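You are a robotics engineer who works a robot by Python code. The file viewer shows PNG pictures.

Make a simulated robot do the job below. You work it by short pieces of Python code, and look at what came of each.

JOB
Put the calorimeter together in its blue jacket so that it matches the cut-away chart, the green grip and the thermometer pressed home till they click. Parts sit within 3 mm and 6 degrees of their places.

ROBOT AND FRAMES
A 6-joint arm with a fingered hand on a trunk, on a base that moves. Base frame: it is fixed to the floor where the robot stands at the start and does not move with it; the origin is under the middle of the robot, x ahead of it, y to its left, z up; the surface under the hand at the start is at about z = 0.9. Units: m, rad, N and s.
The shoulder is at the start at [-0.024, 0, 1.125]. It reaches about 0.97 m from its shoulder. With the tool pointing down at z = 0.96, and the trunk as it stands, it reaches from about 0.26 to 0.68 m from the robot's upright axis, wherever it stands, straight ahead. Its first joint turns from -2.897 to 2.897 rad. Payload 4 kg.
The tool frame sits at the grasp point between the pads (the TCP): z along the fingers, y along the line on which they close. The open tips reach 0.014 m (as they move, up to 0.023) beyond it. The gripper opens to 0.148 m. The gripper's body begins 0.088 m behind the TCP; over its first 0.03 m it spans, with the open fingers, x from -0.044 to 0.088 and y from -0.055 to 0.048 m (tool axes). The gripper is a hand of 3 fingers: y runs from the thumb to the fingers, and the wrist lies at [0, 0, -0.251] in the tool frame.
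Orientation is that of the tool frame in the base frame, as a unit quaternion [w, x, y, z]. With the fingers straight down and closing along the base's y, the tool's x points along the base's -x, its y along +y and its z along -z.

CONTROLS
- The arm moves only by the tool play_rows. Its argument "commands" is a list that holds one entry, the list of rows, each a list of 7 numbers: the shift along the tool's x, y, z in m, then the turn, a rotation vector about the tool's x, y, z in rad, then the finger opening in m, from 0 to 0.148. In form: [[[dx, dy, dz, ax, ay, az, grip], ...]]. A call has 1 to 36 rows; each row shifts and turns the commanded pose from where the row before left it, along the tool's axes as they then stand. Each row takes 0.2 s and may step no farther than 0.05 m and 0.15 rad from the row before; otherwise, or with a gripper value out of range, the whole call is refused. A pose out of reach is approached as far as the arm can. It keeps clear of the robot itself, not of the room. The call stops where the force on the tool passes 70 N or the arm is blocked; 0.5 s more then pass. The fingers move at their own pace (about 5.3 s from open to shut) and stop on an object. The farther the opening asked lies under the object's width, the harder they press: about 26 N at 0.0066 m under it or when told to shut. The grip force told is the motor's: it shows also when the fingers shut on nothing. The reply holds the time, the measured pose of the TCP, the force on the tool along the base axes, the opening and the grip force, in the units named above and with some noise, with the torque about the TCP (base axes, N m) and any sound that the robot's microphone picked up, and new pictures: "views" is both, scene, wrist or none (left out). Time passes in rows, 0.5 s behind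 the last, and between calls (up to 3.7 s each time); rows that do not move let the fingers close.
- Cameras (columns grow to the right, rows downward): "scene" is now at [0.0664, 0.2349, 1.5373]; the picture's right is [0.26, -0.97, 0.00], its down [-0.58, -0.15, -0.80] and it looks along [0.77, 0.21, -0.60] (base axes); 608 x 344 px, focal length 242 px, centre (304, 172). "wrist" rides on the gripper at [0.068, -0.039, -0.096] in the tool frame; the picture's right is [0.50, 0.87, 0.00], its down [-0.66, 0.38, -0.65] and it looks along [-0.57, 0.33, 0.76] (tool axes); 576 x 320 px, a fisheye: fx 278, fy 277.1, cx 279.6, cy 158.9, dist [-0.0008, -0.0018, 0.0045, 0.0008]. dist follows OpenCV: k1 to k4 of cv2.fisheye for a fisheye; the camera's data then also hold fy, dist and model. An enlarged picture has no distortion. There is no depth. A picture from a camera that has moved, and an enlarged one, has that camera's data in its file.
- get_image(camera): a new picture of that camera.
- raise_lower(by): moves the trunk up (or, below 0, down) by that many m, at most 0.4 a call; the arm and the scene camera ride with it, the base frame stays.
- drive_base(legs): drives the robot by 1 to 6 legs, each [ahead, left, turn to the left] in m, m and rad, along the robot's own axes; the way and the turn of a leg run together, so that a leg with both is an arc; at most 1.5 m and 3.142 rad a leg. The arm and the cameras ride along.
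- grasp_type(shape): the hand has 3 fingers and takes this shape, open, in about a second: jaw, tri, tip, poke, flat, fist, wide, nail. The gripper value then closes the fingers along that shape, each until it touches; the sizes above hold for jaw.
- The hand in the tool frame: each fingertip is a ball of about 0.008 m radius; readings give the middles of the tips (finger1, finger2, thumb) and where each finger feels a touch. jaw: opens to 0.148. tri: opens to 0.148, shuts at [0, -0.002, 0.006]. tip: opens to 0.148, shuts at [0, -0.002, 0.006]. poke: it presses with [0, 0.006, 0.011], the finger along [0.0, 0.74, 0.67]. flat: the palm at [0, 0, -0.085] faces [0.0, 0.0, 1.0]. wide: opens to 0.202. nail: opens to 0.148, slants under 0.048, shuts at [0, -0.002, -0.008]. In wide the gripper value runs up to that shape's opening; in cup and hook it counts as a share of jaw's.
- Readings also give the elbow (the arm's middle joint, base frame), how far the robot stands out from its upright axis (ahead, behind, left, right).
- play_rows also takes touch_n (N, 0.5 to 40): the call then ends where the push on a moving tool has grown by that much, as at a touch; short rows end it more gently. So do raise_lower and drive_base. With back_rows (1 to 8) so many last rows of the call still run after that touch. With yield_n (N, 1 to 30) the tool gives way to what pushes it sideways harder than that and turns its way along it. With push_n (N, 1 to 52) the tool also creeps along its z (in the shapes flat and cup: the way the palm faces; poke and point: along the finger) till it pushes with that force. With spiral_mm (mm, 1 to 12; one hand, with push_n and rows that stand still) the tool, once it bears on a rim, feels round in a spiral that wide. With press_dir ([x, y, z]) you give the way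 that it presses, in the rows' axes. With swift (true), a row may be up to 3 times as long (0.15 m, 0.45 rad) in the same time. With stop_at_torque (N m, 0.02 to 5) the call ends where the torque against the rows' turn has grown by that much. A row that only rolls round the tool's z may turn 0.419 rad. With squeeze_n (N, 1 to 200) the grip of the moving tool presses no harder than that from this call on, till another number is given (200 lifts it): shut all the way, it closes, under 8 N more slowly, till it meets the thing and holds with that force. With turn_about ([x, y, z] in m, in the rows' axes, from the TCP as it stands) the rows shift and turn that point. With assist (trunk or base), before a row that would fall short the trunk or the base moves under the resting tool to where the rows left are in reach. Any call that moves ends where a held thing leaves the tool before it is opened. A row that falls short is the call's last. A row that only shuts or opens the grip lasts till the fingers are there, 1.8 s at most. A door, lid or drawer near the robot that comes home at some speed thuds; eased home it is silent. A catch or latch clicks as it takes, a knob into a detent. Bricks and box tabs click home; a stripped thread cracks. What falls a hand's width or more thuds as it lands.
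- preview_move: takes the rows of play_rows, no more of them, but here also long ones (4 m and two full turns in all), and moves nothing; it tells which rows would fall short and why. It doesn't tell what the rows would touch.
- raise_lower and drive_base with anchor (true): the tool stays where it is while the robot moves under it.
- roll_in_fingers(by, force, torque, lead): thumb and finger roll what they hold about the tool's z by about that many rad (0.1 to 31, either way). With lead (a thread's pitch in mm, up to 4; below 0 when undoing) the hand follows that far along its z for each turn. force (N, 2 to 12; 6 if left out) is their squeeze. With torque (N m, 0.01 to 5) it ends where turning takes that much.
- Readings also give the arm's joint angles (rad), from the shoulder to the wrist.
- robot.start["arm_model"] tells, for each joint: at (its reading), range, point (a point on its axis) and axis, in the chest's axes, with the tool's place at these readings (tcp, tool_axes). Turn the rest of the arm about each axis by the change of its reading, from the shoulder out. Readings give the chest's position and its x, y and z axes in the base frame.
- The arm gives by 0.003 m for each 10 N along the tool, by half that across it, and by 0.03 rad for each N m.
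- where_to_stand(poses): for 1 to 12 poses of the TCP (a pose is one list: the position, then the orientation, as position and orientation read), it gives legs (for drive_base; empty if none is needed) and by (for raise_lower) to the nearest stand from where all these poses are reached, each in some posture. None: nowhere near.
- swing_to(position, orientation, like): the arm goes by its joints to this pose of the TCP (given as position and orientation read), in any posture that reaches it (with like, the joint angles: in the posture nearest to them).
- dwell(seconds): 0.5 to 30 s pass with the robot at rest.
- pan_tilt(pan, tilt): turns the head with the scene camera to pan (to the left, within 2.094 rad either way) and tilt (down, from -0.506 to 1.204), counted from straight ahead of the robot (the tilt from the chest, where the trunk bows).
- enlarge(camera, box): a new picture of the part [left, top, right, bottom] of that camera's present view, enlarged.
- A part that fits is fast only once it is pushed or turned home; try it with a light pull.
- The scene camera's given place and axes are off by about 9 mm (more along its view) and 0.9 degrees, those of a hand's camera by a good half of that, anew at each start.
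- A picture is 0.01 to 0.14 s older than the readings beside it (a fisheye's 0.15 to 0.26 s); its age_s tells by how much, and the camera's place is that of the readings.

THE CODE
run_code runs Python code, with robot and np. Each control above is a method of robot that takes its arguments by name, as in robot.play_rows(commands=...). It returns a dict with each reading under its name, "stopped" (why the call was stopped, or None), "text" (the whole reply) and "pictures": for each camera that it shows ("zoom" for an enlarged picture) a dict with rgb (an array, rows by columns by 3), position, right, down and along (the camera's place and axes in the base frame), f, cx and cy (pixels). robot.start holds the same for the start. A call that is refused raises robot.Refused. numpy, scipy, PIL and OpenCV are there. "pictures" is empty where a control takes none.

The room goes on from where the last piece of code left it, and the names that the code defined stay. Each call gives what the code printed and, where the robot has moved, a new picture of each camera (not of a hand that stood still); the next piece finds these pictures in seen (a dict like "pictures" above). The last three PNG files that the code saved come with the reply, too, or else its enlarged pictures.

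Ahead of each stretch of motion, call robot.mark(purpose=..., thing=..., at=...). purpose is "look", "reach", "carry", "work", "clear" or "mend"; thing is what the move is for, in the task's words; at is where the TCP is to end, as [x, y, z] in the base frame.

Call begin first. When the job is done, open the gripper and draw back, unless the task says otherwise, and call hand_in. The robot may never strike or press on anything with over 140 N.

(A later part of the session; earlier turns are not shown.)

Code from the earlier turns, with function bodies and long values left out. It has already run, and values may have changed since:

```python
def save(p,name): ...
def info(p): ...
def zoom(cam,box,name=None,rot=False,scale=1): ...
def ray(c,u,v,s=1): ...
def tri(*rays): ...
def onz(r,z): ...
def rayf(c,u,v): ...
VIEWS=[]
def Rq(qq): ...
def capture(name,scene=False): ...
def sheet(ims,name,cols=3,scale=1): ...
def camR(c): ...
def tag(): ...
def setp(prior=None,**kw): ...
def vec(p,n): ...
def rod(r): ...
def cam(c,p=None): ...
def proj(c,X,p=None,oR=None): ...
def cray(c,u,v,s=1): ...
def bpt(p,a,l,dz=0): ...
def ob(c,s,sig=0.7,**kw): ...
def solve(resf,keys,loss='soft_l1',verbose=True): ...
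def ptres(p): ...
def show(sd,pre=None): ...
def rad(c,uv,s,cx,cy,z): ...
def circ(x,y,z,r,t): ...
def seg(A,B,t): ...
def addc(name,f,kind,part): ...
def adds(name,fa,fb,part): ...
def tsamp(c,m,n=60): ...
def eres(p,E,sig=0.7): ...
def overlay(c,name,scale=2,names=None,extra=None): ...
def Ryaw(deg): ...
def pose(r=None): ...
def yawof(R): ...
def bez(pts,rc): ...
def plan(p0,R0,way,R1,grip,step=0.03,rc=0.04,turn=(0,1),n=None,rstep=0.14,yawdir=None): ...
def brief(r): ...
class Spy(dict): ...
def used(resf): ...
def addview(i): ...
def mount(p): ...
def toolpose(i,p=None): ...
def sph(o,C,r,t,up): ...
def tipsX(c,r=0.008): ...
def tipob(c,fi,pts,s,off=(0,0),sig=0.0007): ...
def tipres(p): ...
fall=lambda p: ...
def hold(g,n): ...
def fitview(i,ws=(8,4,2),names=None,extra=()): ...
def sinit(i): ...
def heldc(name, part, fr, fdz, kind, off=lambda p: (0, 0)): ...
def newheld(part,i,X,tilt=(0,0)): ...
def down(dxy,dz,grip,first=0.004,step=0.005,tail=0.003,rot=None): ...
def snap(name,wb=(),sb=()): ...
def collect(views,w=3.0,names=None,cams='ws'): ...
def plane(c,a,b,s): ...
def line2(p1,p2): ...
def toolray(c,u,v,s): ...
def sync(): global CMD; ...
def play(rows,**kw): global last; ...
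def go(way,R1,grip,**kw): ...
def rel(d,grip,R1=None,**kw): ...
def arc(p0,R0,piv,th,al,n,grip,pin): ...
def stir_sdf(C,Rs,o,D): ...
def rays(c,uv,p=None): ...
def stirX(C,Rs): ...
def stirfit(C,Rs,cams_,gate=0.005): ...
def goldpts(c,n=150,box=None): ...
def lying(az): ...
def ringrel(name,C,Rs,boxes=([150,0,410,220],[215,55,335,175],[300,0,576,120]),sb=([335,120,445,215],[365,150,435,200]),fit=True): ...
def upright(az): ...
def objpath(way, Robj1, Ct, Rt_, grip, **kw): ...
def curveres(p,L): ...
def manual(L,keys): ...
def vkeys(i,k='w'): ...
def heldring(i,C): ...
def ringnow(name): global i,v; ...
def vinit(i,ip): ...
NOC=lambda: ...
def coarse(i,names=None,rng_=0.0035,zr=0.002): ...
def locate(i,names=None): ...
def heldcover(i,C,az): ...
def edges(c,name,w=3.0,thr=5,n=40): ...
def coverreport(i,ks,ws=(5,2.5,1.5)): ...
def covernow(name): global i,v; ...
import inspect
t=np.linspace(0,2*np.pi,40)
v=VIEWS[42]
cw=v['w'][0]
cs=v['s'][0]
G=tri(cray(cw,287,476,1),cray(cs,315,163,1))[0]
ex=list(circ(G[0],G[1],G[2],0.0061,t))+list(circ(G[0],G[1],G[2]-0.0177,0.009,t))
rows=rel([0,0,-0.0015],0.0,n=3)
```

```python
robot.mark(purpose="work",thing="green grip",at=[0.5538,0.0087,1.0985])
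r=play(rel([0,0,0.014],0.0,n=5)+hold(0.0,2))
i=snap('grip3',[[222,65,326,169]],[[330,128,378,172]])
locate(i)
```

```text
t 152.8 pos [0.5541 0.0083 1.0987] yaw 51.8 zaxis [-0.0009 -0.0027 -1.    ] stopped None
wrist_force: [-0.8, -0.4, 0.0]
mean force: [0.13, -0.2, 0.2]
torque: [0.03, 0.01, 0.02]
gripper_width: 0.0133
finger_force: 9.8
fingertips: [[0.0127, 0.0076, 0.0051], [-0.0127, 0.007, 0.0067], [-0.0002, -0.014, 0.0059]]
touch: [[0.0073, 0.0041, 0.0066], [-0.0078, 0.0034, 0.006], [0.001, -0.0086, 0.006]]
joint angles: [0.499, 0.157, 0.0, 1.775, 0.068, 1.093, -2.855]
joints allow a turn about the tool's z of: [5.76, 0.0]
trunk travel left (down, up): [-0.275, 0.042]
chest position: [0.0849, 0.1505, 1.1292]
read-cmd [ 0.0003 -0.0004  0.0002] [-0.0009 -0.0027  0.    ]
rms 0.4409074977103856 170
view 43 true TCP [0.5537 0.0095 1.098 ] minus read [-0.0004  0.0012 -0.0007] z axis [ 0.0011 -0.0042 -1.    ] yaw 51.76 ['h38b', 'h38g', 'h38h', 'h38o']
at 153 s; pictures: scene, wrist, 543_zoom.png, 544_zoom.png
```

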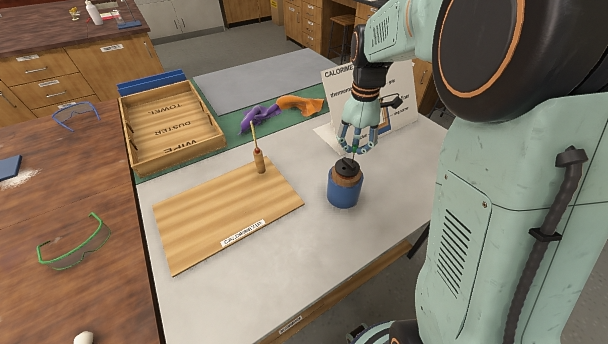

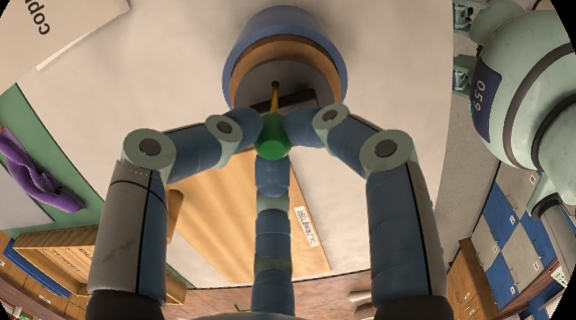

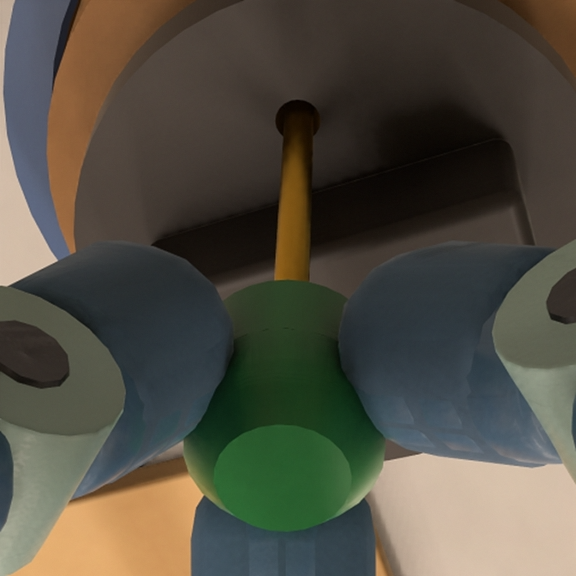

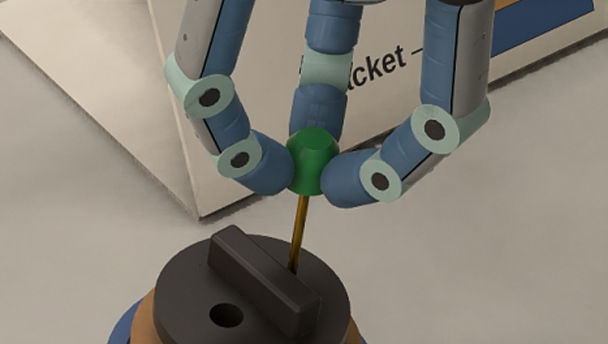

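```python
robot.mark(purpose="work",thing="green grip",at=[0.5538,0.0087,1.1085])
r=play(rel([0,0,0.010],0.0,n=4)+hold(0.0,1))
i=snap('grip4',[[222,65,326,169]],[[330,128,378,172]])
locate(i)
```

```text
t 154.0 pos [0.5547 0.0095 1.1093] yaw 51.8 zaxis [-0.0009 -0.0027 -1.    ] stopped None
wrist_force: [-0.2, 0.2, 0.1]
torque: [0.01, -0.02, 0.0]
gripper_width: 0.0133
finger_force: 9.8
fingertips: [[0.0127, 0.0076, 0.0051], [-0.0124, 0.0071, 0.0066], [-0.0002, -0.014, 0.0059]]
touch: [[0.0081, 0.0035, 0.0054], [-0.0076, 0.004, 0.0061], [0.0009, -0.0089, 0.006]]
joint angles: [0.501, 0.148, 0.0, 1.758, 0.068, 1.119, -2.855]
joints allow a turn about the tool's z of: [5.76, 0.0]
trunk travel left (down, up): [-0.275, 0.042]
chest position: [0.0849, 0.1505, 1.1292]
read-cmd [0.0009 0.0008 0.0008] [-0.0009 -0.0027  0.    ]
rms 0.40216366311265644 129
view 44 true TCP [0.554  0.0101 1.1064] minus read [-0.0007  0.0006 -0.0029] z axis [ 0.0001 -0.0028 -1.    ] yaw 51.91 ['h38b', 'h38g', 'h38h', 'h38o']
at 154 s; pictures: scene, wrist, 547_zoom.png, 548_zoom.png
```

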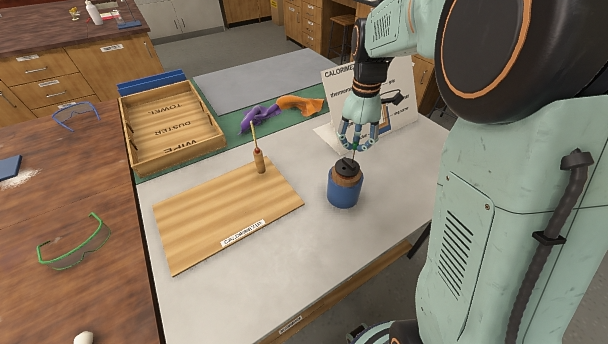

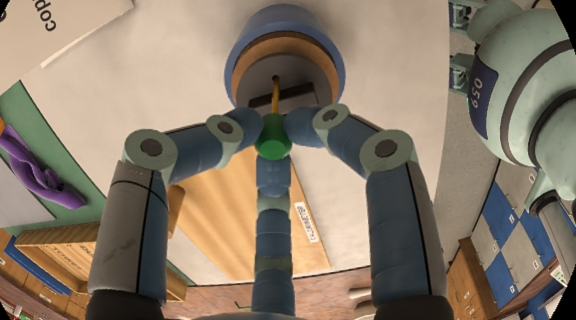

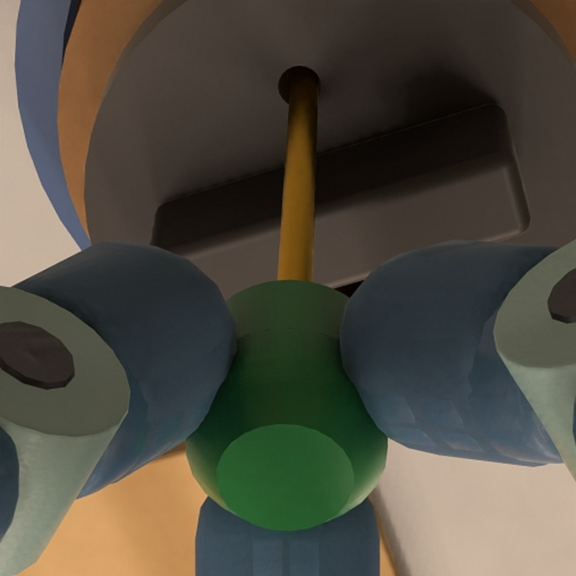

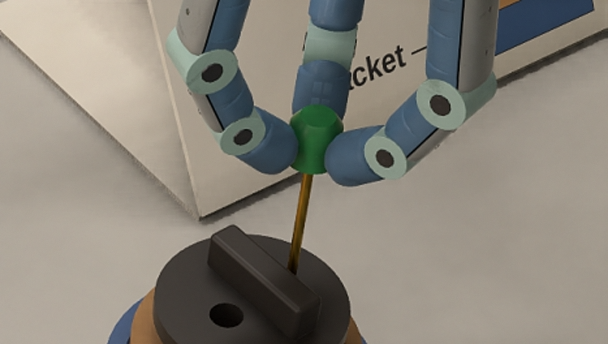

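```python
robot.mark(purpose="carry",thing="green grip",at=[0.5538,0.0087,1.0862])
p0=CMD[0].copy()
r=play(rel([0,0,1.0862-p0[2]],0.0,n=7)+hold(0.0,1))
if not r['stopped'] and abs(r['wrist_force'][2])<5:
    robot.mark(purpose="clear",thing="green grip",at=[0.5538,0.0087,1.0862])
    r=play(hold(0.034,1))
    i=snap('grip5',[[222,65,326,169]],[[330,128,378,172]])
    locate(i)
```

```text
t 155.9 pos [0.5539 0.0077 1.0872] yaw 51.8 zaxis [-0.0009 -0.0027 -1.    ] stopped None
wrist_force: [0.4, -1.1, 3.5]
torque: [0.04, 0.0, 0.02]
gripper_width: 0.0143
finger_force: 10.2
fingertips: [[0.0127, 0.0076, 0.0051], [-0.0124, 0.0071, 0.0066], [0.0006, -0.015, 0.0053]]
touch: [[0.0075, 0.0043, 0.006], [-0.0066, 0.0036, 0.0056], [0.0006, -0.0092, 0.0052]]
joint angles: [0.499, 0.169, 0.0, 1.792, 0.07, 1.063, -2.857]
joints allow a turn about the tool's z of: [5.76, 0.0]
trunk travel left (down, up): [-0.275, 0.042]
chest position: [0.0846, 0.1505, 1.1293]
read-cmd [ 0.0001 -0.001   0.001 ] [-0.0009 -0.0027  0.    ]
t 157.3 pos [0.5538 0.0077 1.0872] yaw 51.8 zaxis [-0.0009 -0.0027 -1.    ] stopped None
wrist_force: [0.0, -0.3, -0.2]
mean force: [-0.27, -0.04, 0.59]
torque: [0.0, 0.01, 0.02]
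gripper_width: 0.0352
finger_force: 0.1
fingertips: [[0.022, 0.012, 0.0058], [-0.0205, 0.0139, 0.0056], [0.0002, -0.0244, 0.006]]
joint angles: [0.499, 0.169, 0.0, 1.792, 0.07, 1.063, -2.859]
joints allow a turn about the tool's z of: [5.76, 0.0]
trunk travel left (down, up): [-0.275, 0.042]
chest position: [0.0848, 0.1505, 1.1292]
read-cmd [ 0.    -0.001  0.001] [-0.0009 -0.0027  0.    ]
rms 0.38775380575166085 206
view 45 true TCP [0.5538 0.0084 1.087 ] minus read [-0.      0.0007 -0.0002] z axis [-0.0009 -0.0019 -1.    ] yaw 51.69 ['h38b', 'h38g', 'h38h', 'h38o']
at 157 s; pictures: scene, wrist, 552_zoom.png, 553_zoom.png
```

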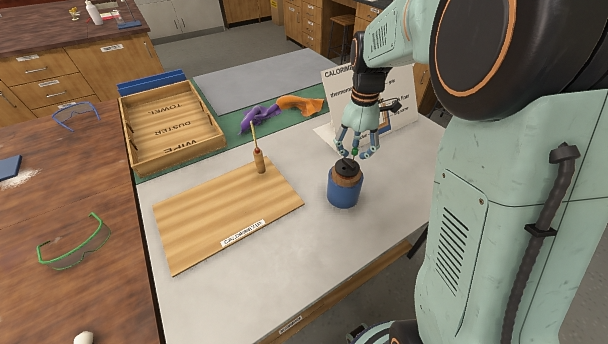

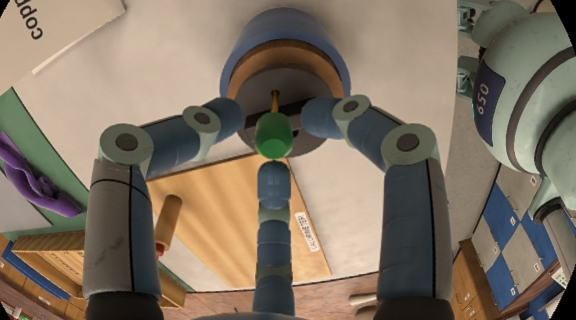

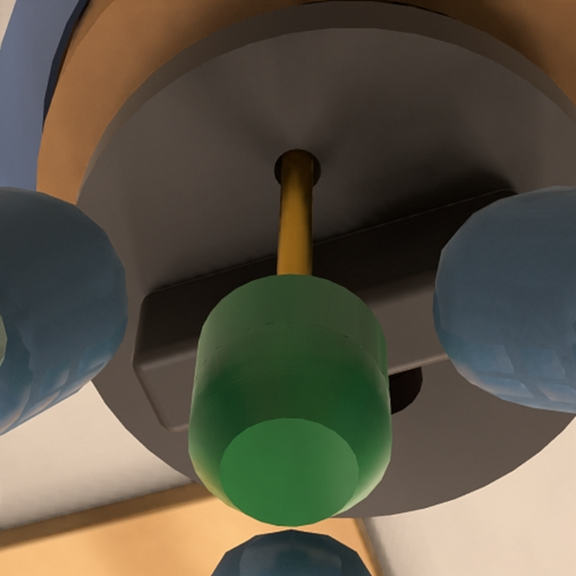

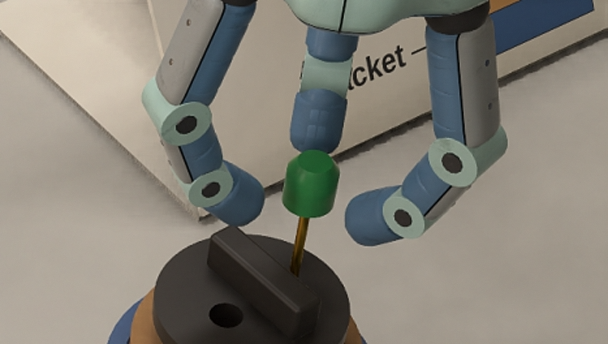

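```python
v=VIEWS[45]; cw=v['w'][0]; cs=v['s'][0]
print('grip top',tri(cray(cw,289,472,1),cray(cs,315,163,1)))
print('rod at hole', onz(cray(cw,297,162,1),1.0324), 'hole', onz(cray(cw,298,170,1),1.0324))
p0=CMD[0].copy()
TH=np.array([0.7577,0.2317])
def prev(way,R1):
    rows=[];p=CMD[0].copy();R=CMD[1].copy()
    from scipy.spatial.transform import Rotation as Ro
    for q,Rq in zip(way,R1):
        q=np.array(q); rows.append(list(R.T@(q-p))+list(Ro.from_matrix(R.T@Rq).as_rotvec())+[0.034]); p=q;R=Rq
    return robot.preview_move(commands=[[ [float(x) for x in r_] for r_ in rows]])['text']
print(prev([[p0[0],p0[1],1.145],[0.7597,0.2322,1.145],[0.7597,0.2322,1.035],[0.7597,0.2322,1.135],[0.72,0.196,1.165],[0.5486,0.0385,1.175],[0.5486,0.0385,1.065]],[Ryaw(52),Ryaw(50),Ryaw(50),Ryaw(50),Ryaw(30),Ryaw(-50),Ryaw(-50)]))
```

```text
grip top (array([0.5534, 0.0079, 1.089 ]), [0.0001, 0.0001])
rod at hole [0.5532 0.0074 1.0324] hole [0.5533 0.0084 1.0324]
every row is in reach
fingertips at the last pose, as now bent (base frame): [[0.544, 0.063, 1.059], [0.573, 0.031, 1.059], [0.53, 0.022, 1.059]]
at 157 s; pictures: scene, wrist
```

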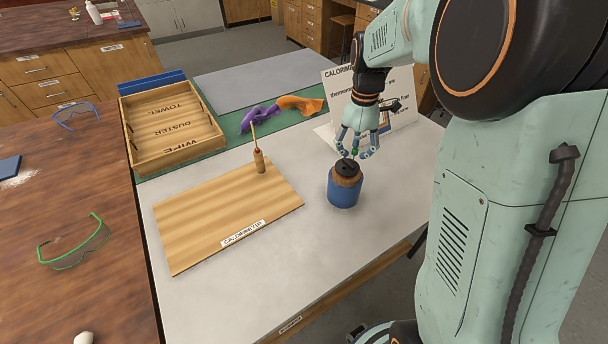

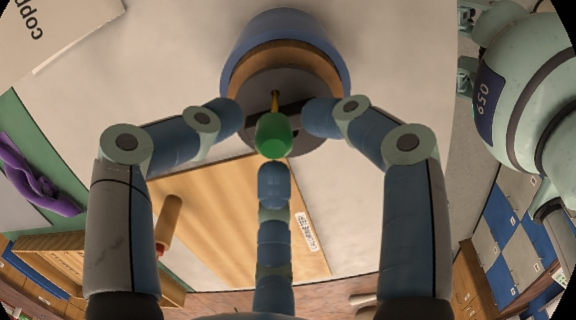

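```python
robot.mark(purpose="reach",thing="thermometer",at=[0.7595,0.2322,1.085])
r=robot.grasp_type(shape='nail'); print(r['stopped'], r['position'], r['gripper_width'])
sync()
p0=CMD[0].copy()
rows,Ps,Rs=plan(p0,CMD[1],[[p0[0],p0[1],1.145],[0.7595,0.2322,1.145],[0.7595,0.2322,1.085]],Ryaw(50),0.034,step=0.028,rc=0.025)
print(len(rows)); print(np.round(np.array(Ps),4))
```

```text
None [0.5539, 0.0077, 1.0872] 0.1402
cmd [0.5542 0.0086 1.0865] [-0.0003  0.0003 -1.    ] 52.01 fit 0.0005
18
[[0.5542 0.0086 1.0865]
 [0.5542 0.0086 1.091 ]
 [0.5542 0.0086 1.1044]
 [0.5546 0.009  1.1268]
 [0.5665 0.022  1.1444]
 [0.5847 0.0418 1.145 ]
 [0.6028 0.0616 1.145 ]
 [0.621  0.0814 1.145 ]
 [0.6392 0.1012 1.145 ]
 [0.6574 0.1209 1.145 ]
 [0.6755 0.1407 1.145 ]
 [0.6937 0.1605 1.145 ]
 [0.7119 0.1803 1.145 ]
 [0.7301 0.2001 1.145 ]
 [0.7482 0.2199 1.1441]
 [0.7593 0.2319 1.1253]
 [0.7595 0.2322 1.1029]
 [0.7595 0.2322 1.0895]
 [0.7595 0.2322 1.085 ]]
at 158 s; pictures: scene, wrist
```

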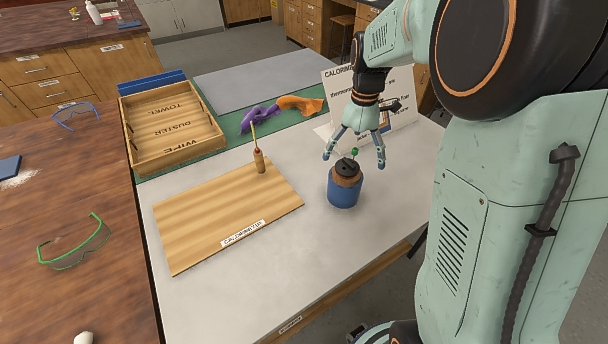

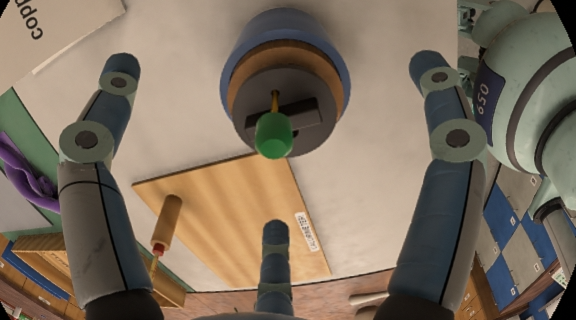

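```python
r=play(rows+hold(0.034,3))
c=seen['scene']
print(np.round(proj(VIEWS[45]['s'][0],np.array([[0.7577,0.2317,1.05]])),1))
i=snap('th1',[[150,0,410,220],[200,30,350,230]],[[225,95,285,180],[150,140,330,280]])
locate(i)
```

```text
t 162.7 pos [0.7581 0.2313 1.0855] yaw 50.2 zaxis [-0.0044  0.0046 -1.    ] stopped None
wrist_force: [-0.5, -1.1, 0.5]
mean force: [0.16, 0.07, -0.38]
torque: [-0.03, 0.01, 0.0]
gripper_width: 0.0349
finger_force: 0.1
fingertips: [[0.0219, 0.013, -0.0076], [-0.0213, 0.0137, -0.0082], [-0.0007, -0.0246, -0.0085]]
joint angles: [0.03, 0.696, 0.0, 0.892, 0.009, 1.422, -2.334]
joints allow a turn about the tool's z of: [5.236, -0.698]
trunk travel left (down, up): [-0.275, 0.042]
chest position: [0.0849, 0.1505, 1.1292]
read-cmd [-0.0014 -0.0009  0.0005] [-0.0044  0.0046  0.    ]
[[-472.9   85.5]]
rms 0.3604192651323341 150
view 46 true TCP [0.7581 0.2312 1.0858] minus read [-0.     -0.0001  0.0003] z axis [-0.0044  0.0056 -1.    ] yaw 50.17 ['CD', 'L1L2', 'L2L4', 'L4L3']
at 163 s; pictures: scene, wrist, 573_zoom.png, 574_zoom.png, 575_zoom.png
```

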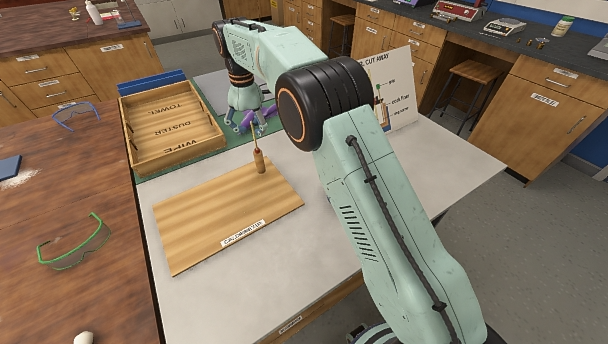

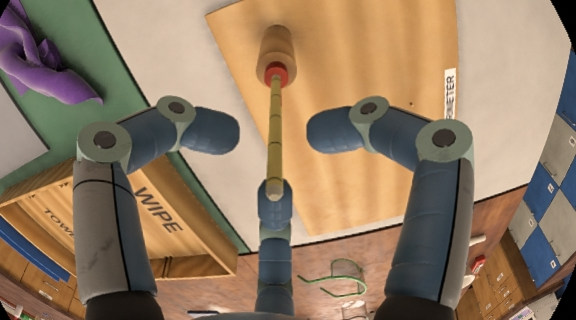

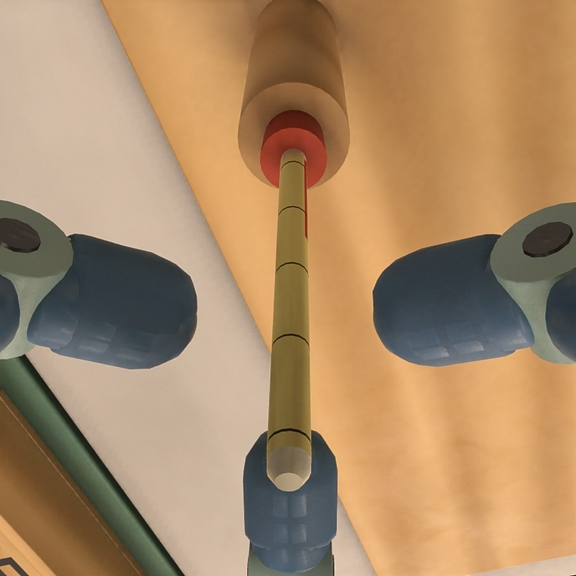

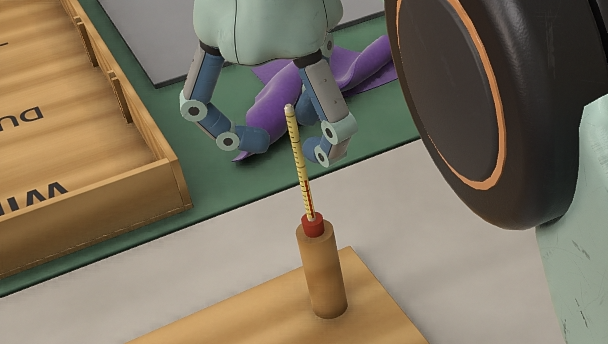

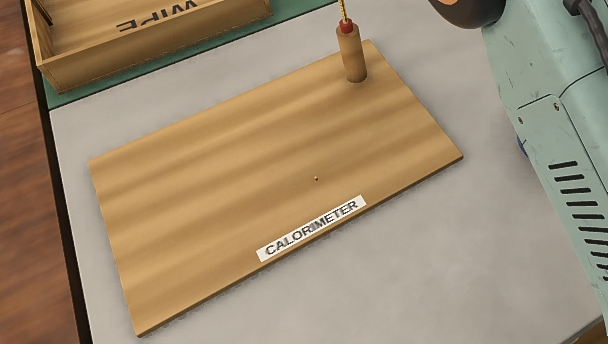

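```python
v=VIEWS[46]
print('speck', onz(cray(v['s'][1],316,178,1),0.9086))
i=snap('th2',[[150,0,410,220],[190,0,470,200],[226,20,326,120],[226,120,326,220]],[[150,140,330,280],[232,112,282,162]])
locate(i)
from PIL import Image
v=VIEWS[i]
Image.fromarray(np.hstack([v['w'][2]['rgb'],v['w'][3]['rgb']])).save('z1.png')
Image.fromarray(v['s'][1]['rgb']).resize((1216,688),Image.BICUBIC).save('z2.png')
c=zoom('scene',[225,198,265,228],'z3.png')
print(i)
```

```text
speck [0.6133 0.3295 0.9086]
rms 0.519483544932041 229
view 47 true TCP [0.7583 0.2314 1.0838] minus read [ 0.0002  0.0001 -0.0017] z axis [-0.0025  0.0053 -1.    ] yaw 50.19 ['CD', 'L1L2', 'L2L4', 'L3L1', 'L4L3']
47
at 163 s; pictures: z1.png, z2.png, z3.png
```

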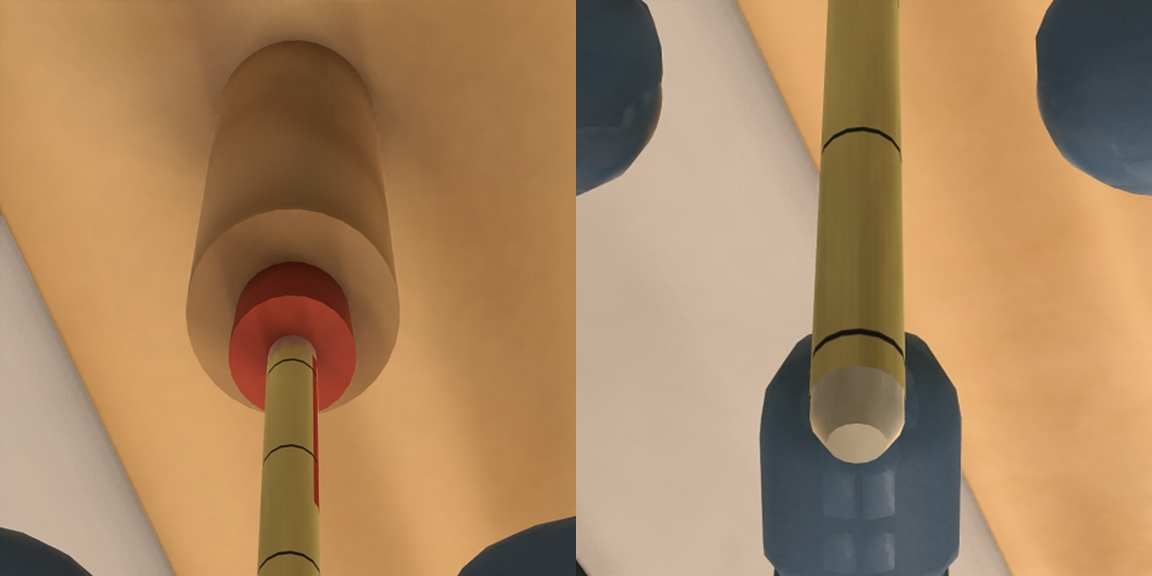

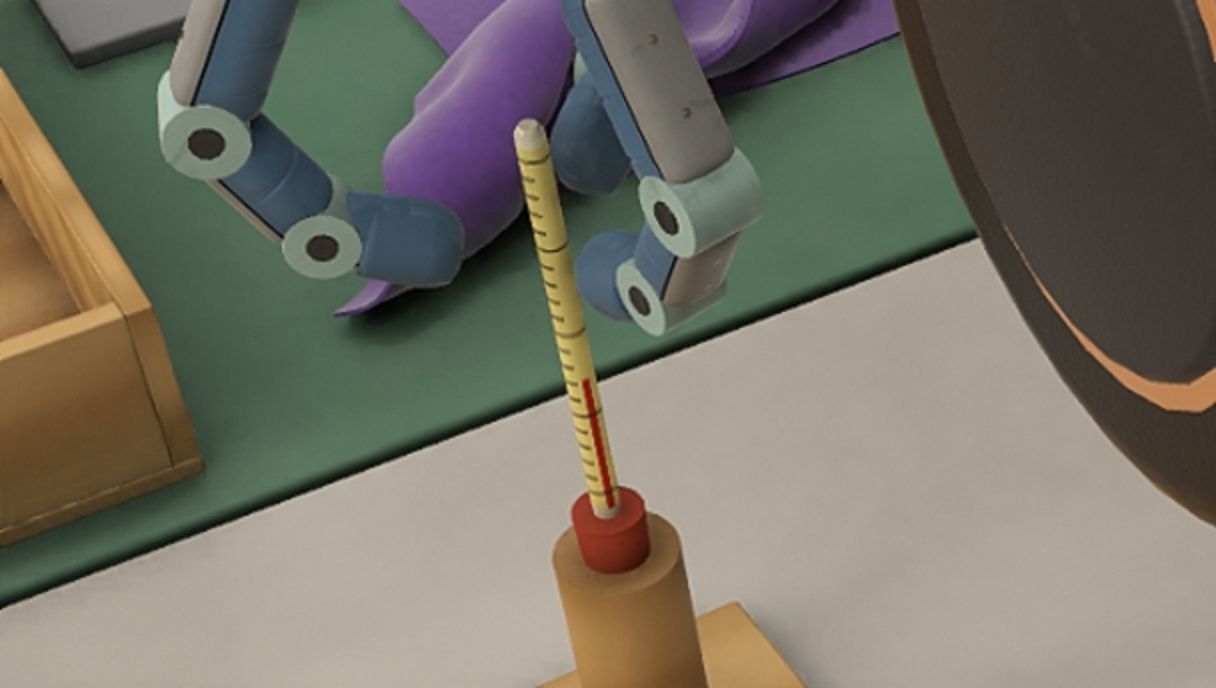

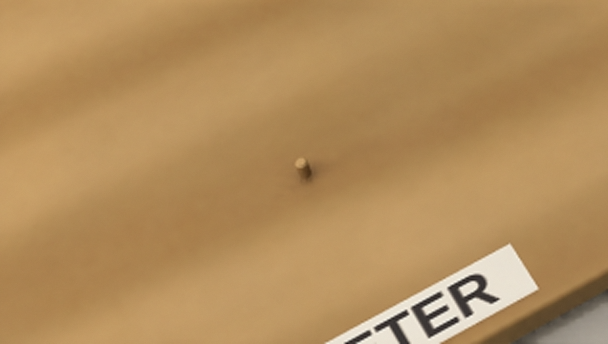

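```python
v=VIEWS[47]
top=tri(cray(v['w'][3],856-576,443,1),cray(v['s'][1],528,125,2))
col=tri(cray(v['w'][2],292.5,355,1),cray(v['s'][1],608,510,2))
hol=tri(cray(v['w'][2],293,311,1),cray(v['s'][1],617,549,2))
print(top,col,hol)
print(toolpose(47)[0])
ims=[]
for j in range(len(VIEWS)):
    vv=VIEWS[j]
    for c in vv['s']:
        try:
            uv=proj(c,np.array([[0.6133,0.3295,0.91]]))[0]
            if 40<uv[0]<568 and 40<uv[1]<304: print(j,np.round(uv),round(c['f']),end='; ')
        except Exception as e: pass
```

```text
(array([0.7576, 0.231 , 1.1153]), [0.0003, 0.0003]) (array([0.7572, 0.231 , 1.0088]), [0.0004, 0.0004]) (array([0.7572, 0.2305, 0.9963]), [0.0007, 0.0007])
[0.7583 0.2314 1.0838]
0 [316. 258.] 756; 0 [538. 237.] 1663; 0 [407. 200.] 2772; 2 [124. 293.] 735; 2 [345. 183.] 574; 3 [154. 246.] 723; 7 [316. 177.] 594; 8 [316. 177.] 594; 9 [402. 177.] 594; 10 [316. 177.] 594; 11 [402. 177.] 594; 12 [402. 177.] 594; 13 [316. 177.] 594; 17 [316. 177.] 594; 28 [316. 177.] 594; 29 [316. 177.] 594; 30 [316. 177.] 594; 31 [316. 177.] 594; 32 [316. 178.] 594; 33 [316. 178.] 594; 34 [316. 177.] 594; 34 [371. 152.] 1663; 35 [316. 177.] 594; 35 [371. 153.] 1663; 36 [316. 177.] 594; 37 [316. 177.] 594; 38 [316. 177.] 594; 39 [316. 177.] 594; 41 [316. 177.] 594; 46 [316. 177.] 594; 47 [316. 177.] 594;
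at 163 s; pictures: none, as the robot has not moved
```

```python
ims=[]
for j in (0,7,34,38,41):
    best=None
    for c in VIEWS[j]['s']:
        uv=proj(c,np.array([[0.6133,0.3295,0.91]]))[0]
        if 40<uv[0]<568 and 40<uv[1]<304 and c['f']<1700 and (best is None or c['f']>best['f']): best=c
    ims.append(best['rgb'])
ims.append(np.zeros_like(ims[0]))
Image.fromarray(np.vstack([np.hstack(ims[0:2]),np.hstack(ims[2:4]),np.hstack(ims[4:6])])).save('z1.png')
```

```text
at 163 s; pictures: z1.png
```

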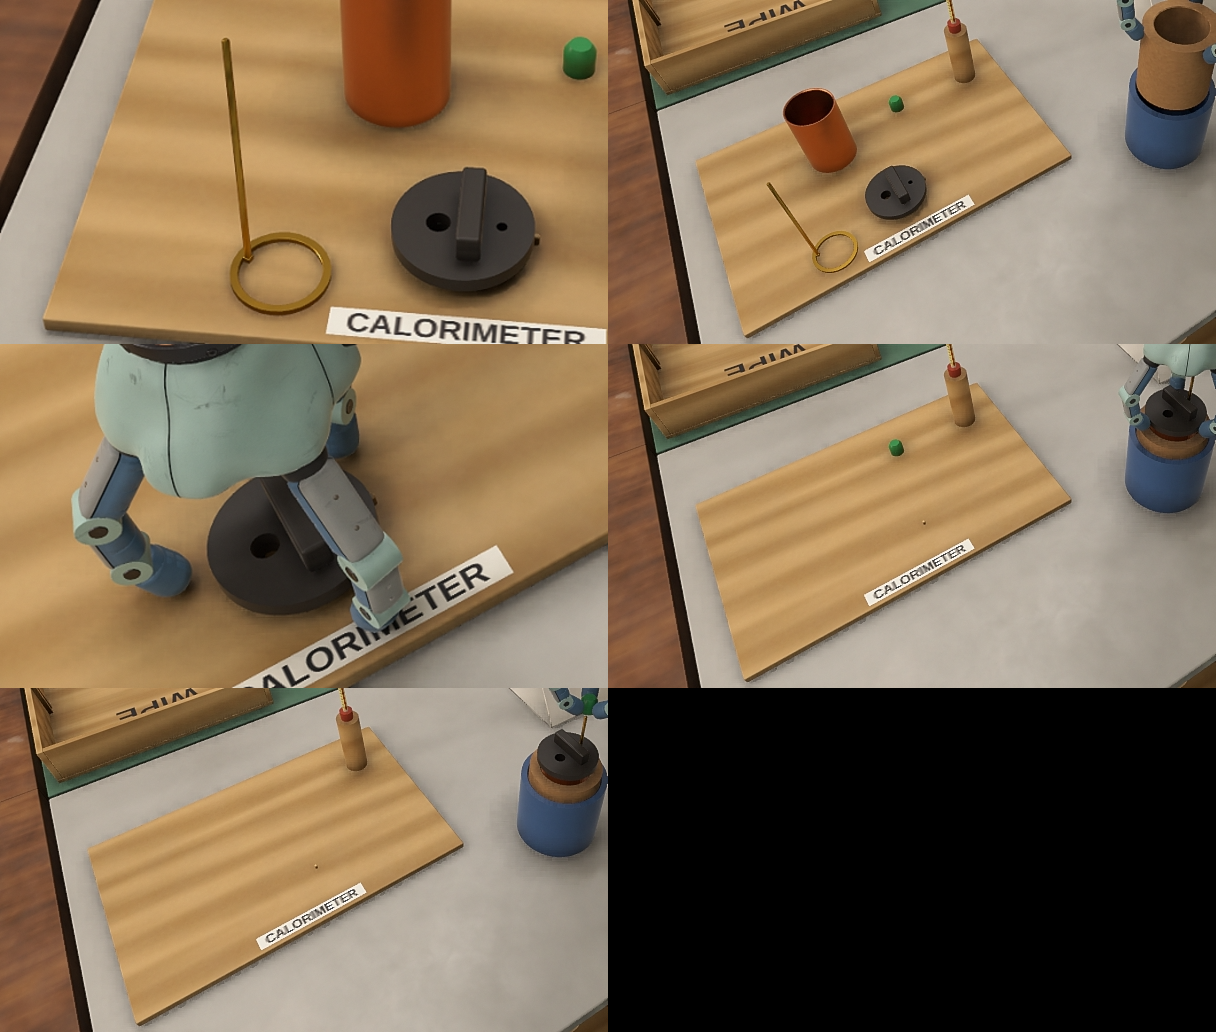

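```python
robot.mark(purpose="reach",thing="thermometer",at=[0.7588,0.2322,1.036])
r=play(rel([-0.0007,0,1.036-CMD[0][2]],0.022,R1=Ryaw(55),n=7)+hold(0.022,2))
i=snap('th3',[[150,0,410,220],[190,0,470,200],[216,70,336,190]],[[150,140,330,280],[232,112,282,162]])
locate(i)
v=VIEWS[i]
Image.fromarray(v['w'][2]['rgb']).resize((864,864),Image.BICUBIC).save('z1.png')
Image.fromarray(v['s'][1]['rgb']).resize((1216,688),Image.BICUBIC).save('z2.png')
```

```text
t 164.6 pos [0.7588 0.2327 1.0368] yaw 54.7 zaxis [ 0.0009  0.0027 -1.    ] stopped None
wrist_force: [0.6, -1.1, 0.7]
mean force: [0.11, 0.01, 0.02]
torque: [0.0, -0.03, -0.02]
gripper_width: 0.0213
finger_force: 0.1
fingertips: [[0.0163, 0.0081, -0.0079], [-0.0172, 0.0094, -0.0073], [-0.0002, -0.0182, -0.0081]]
joint angles: [0.028, 0.712, 0.0, 1.002, 0.007, 1.295, -2.41]
joints allow a turn about the tool's z of: [5.411, -0.524]
trunk travel left (down, up): [-0.275, 0.042]
chest position: [0.0849, 0.1505, 1.1292]
read-cmd [0.     0.0005 0.0008] [0.0009 0.0027 0.    ]
rms 0.5501505370993927 181
view 48 true TCP [0.7577 0.2315 1.0356] minus read [-0.0011 -0.0012 -0.0012] z axis [-0.0023  0.0023 -1.    ] yaw 54.60 ['CD', 'L1L2', 'L2L4', 'L3L1', 'L4L3']
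at 165 s; pictures: scene, wrist, z1.png, z2.png
```

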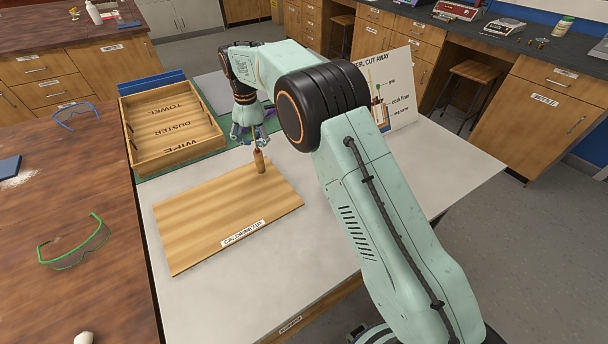

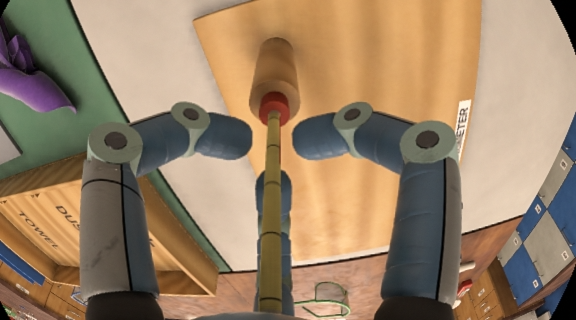

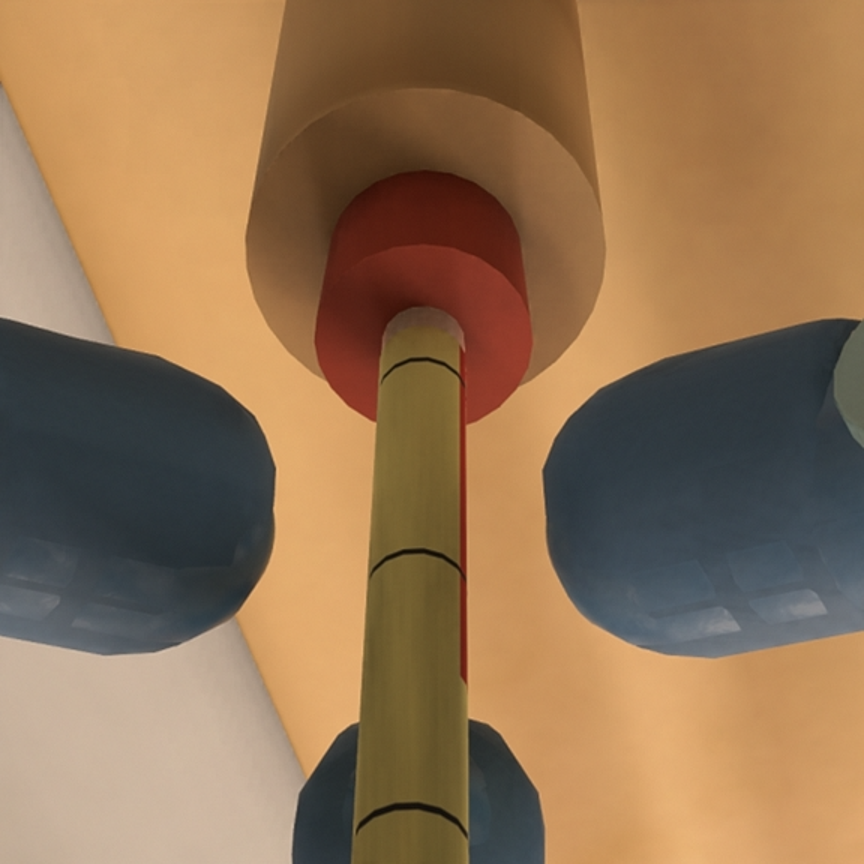

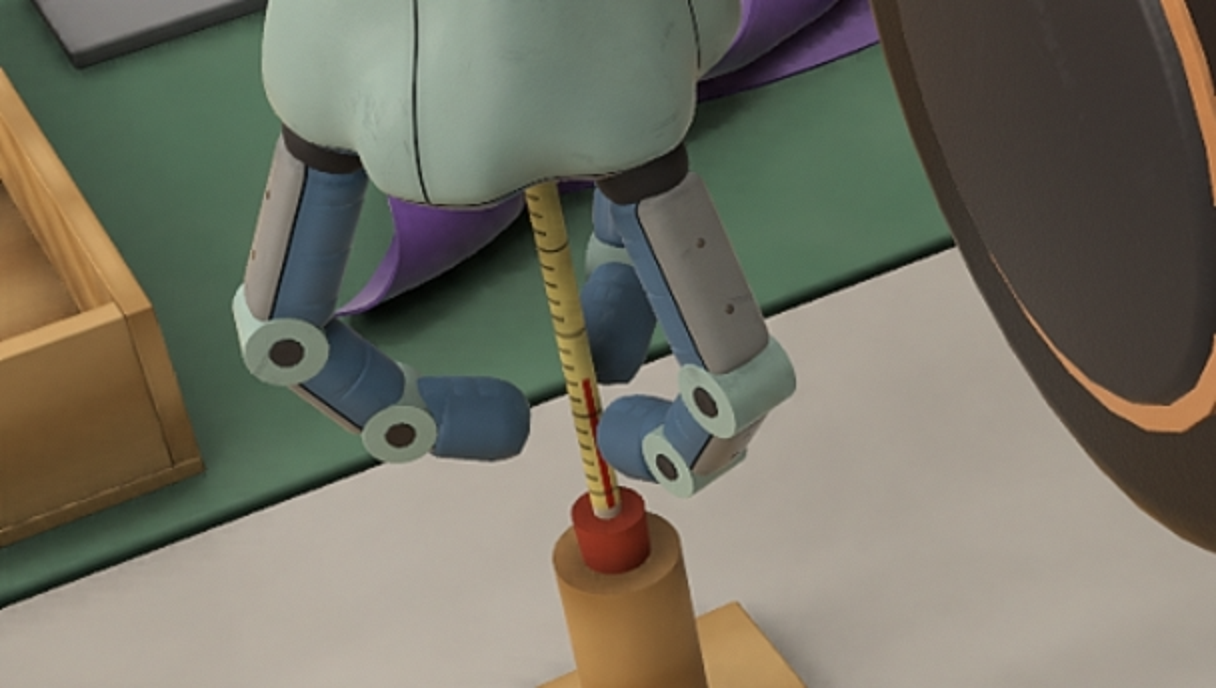

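```python
r=play(hold(0.0,3),squeeze_n=6)
i=snap('th4',[[150,0,410,220],[190,0,470,200],[216,70,336,190]],[[150,140,330,280],[232,112,282,162]])
locate(i)
v=VIEWS[i]
Image.fromarray(v['w'][2]['rgb']).resize((864,864),Image.BICUBIC).save('z1.png')
Image.fromarray(v['s'][1]['rgb']).resize((1216,688),Image.BICUBIC).save('z2.png')
```

```text
t 166.2 pos [0.7588 0.2328 1.0368] yaw 54.7 zaxis [ 0.0009  0.0027 -1.    ] stopped None
wrist_force: [-0.9, -1.6, 0.0]
mean force: [0.04, -0.28, 0.01]
torque: [0.0, -0.02, -0.01]
gripper_width: 0.0031
finger_force: 5.6
fingertips: [[0.0079, 0.0042, -0.0081], [-0.0081, 0.0042, -0.0076], [0.0003, -0.0092, -0.0077]]
touch: [[0.0014, 0.0017, -0.0086], [-0.0032, 0.0006, -0.0086], [0.0001, -0.0042, -0.008]]
joint angles: [0.028, 0.712, 0.0, 1.002, 0.007, 1.295, -2.41]
joints allow a turn about the tool's z of: [5.411, -0.524]
trunk travel left (down, up): [-0.275, 0.042]
chest position: [0.0849, 0.1505, 1.1292]
read-cmd [0.     0.0006 0.0008] [0.0009 0.0027 0.    ]
rms 0.46242937666212464 194
view 49 true TCP [0.7576 0.2319 1.0357] minus read [-0.0012 -0.0009 -0.0011] z axis [-0.0018  0.0027 -1.    ] yaw 54.68 ['CD', 'L1L2', 'L2L4', 'L3L1', 'L4L3']
at 166 s; pictures: scene, wrist, z1.png, z2.png
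```

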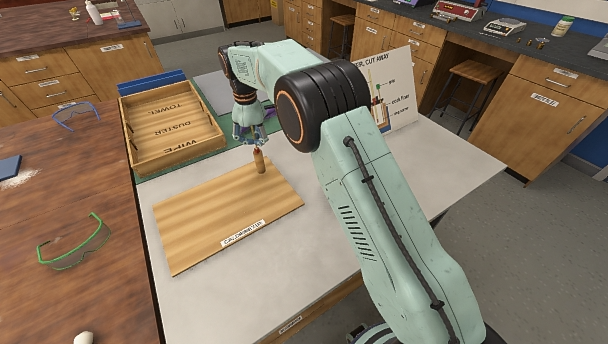

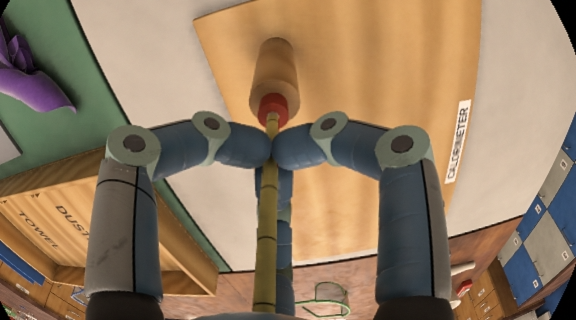

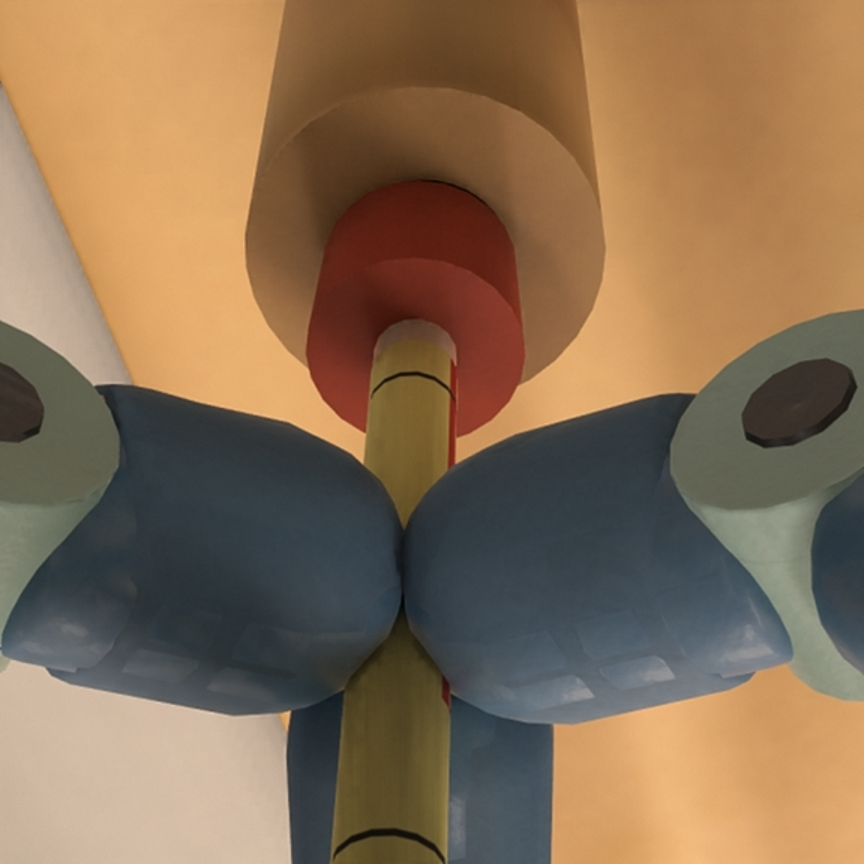

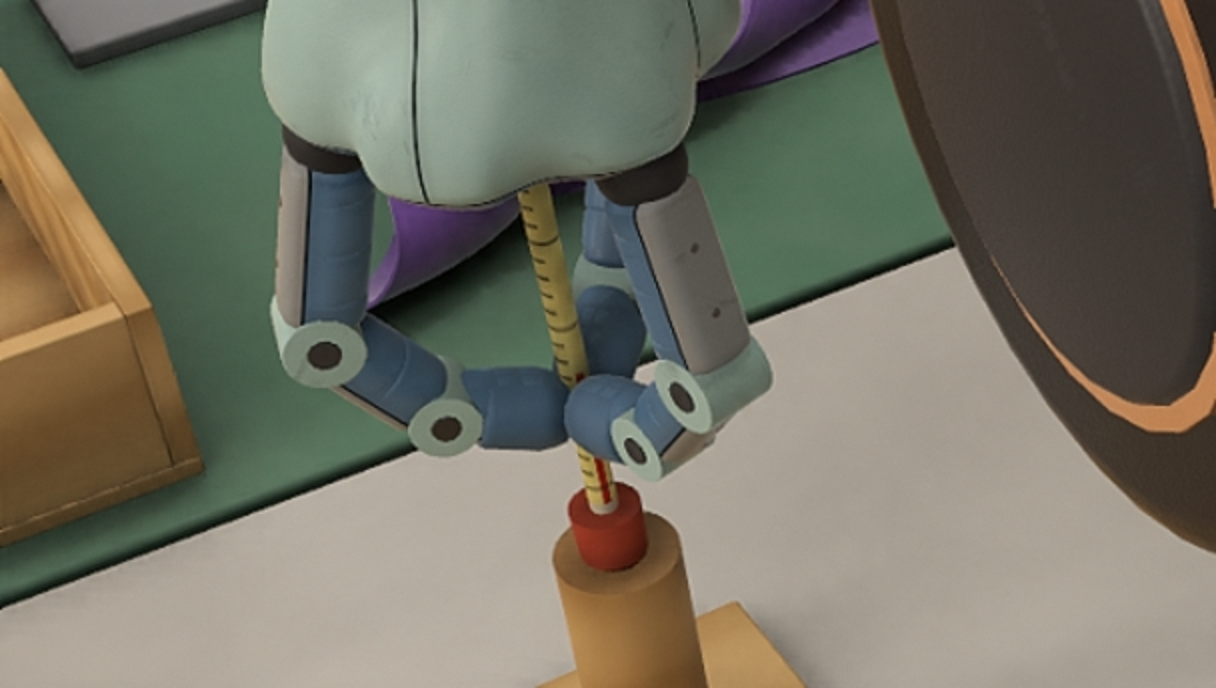

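```python
robot.mark(purpose="carry",thing="thermometer",at=[0.7588,0.2322,1.138])
r=play(rel([0,0,1.138-CMD[0][2]],0.0,n=14)+hold(0.0,2))
i=snap('th5',[[150,0,410,220],[190,0,470,200],[216,30,336,150]],[[150,140,330,280],[228,98,282,162]])
locate(i)
v=VIEWS[i]
Image.fromarray(v['w'][2]['rgb']).resize((864,864),Image.BICUBIC).save('z1.png')
Image.fromarray(v['s'][1]['rgb']).resize((1216,688),Image.BICUBIC).save('z2.png')
```

```text
t 169.5 pos [0.7586 0.232  1.1373] yaw 54.7 zaxis [ 0.0009  0.0027 -1.    ] stopped None
wrist_force: [0.0, 0.1, -0.3]
mean force: [-0.02, -0.06, -0.61]
torque: [0.02, -0.02, -0.04]
gripper_width: 0.0029
finger_force: 6.1
fingertips: [[0.0079, 0.0042, -0.0081], [-0.0071, 0.0043, -0.0075], [0.0003, -0.0092, -0.0077]]
touch: [[0.0028, 0.0012, -0.0086], [-0.0017, 0.0013, -0.0078], [0.0005, -0.004, -0.0079]]
joint angles: [0.028, 0.702, 0.0, 0.73, 0.007, 1.578, -2.409]
joints allow a turn about the tool's z of: [5.411, -0.524]
trunk travel left (down, up): [-0.275, 0.042]
chest position: [0.0849, 0.1505, 1.1292]
read-cmd [-0.0002 -0.0002 -0.0007] [0.0009 0.0027 0.    ]
rms 0.4278156158294778 213
view 50 true TCP [0.7577 0.2316 1.1374] minus read [-0.0009 -0.0004  0.0001] z axis [-0.0002  0.0031 -1.    ] yaw 54.56 ['CD', 'L1L2', 'L2L4', 'L3L1', 'L4L3']
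at 170 s; pictures: scene, wrist, z1.png, z2.png
```

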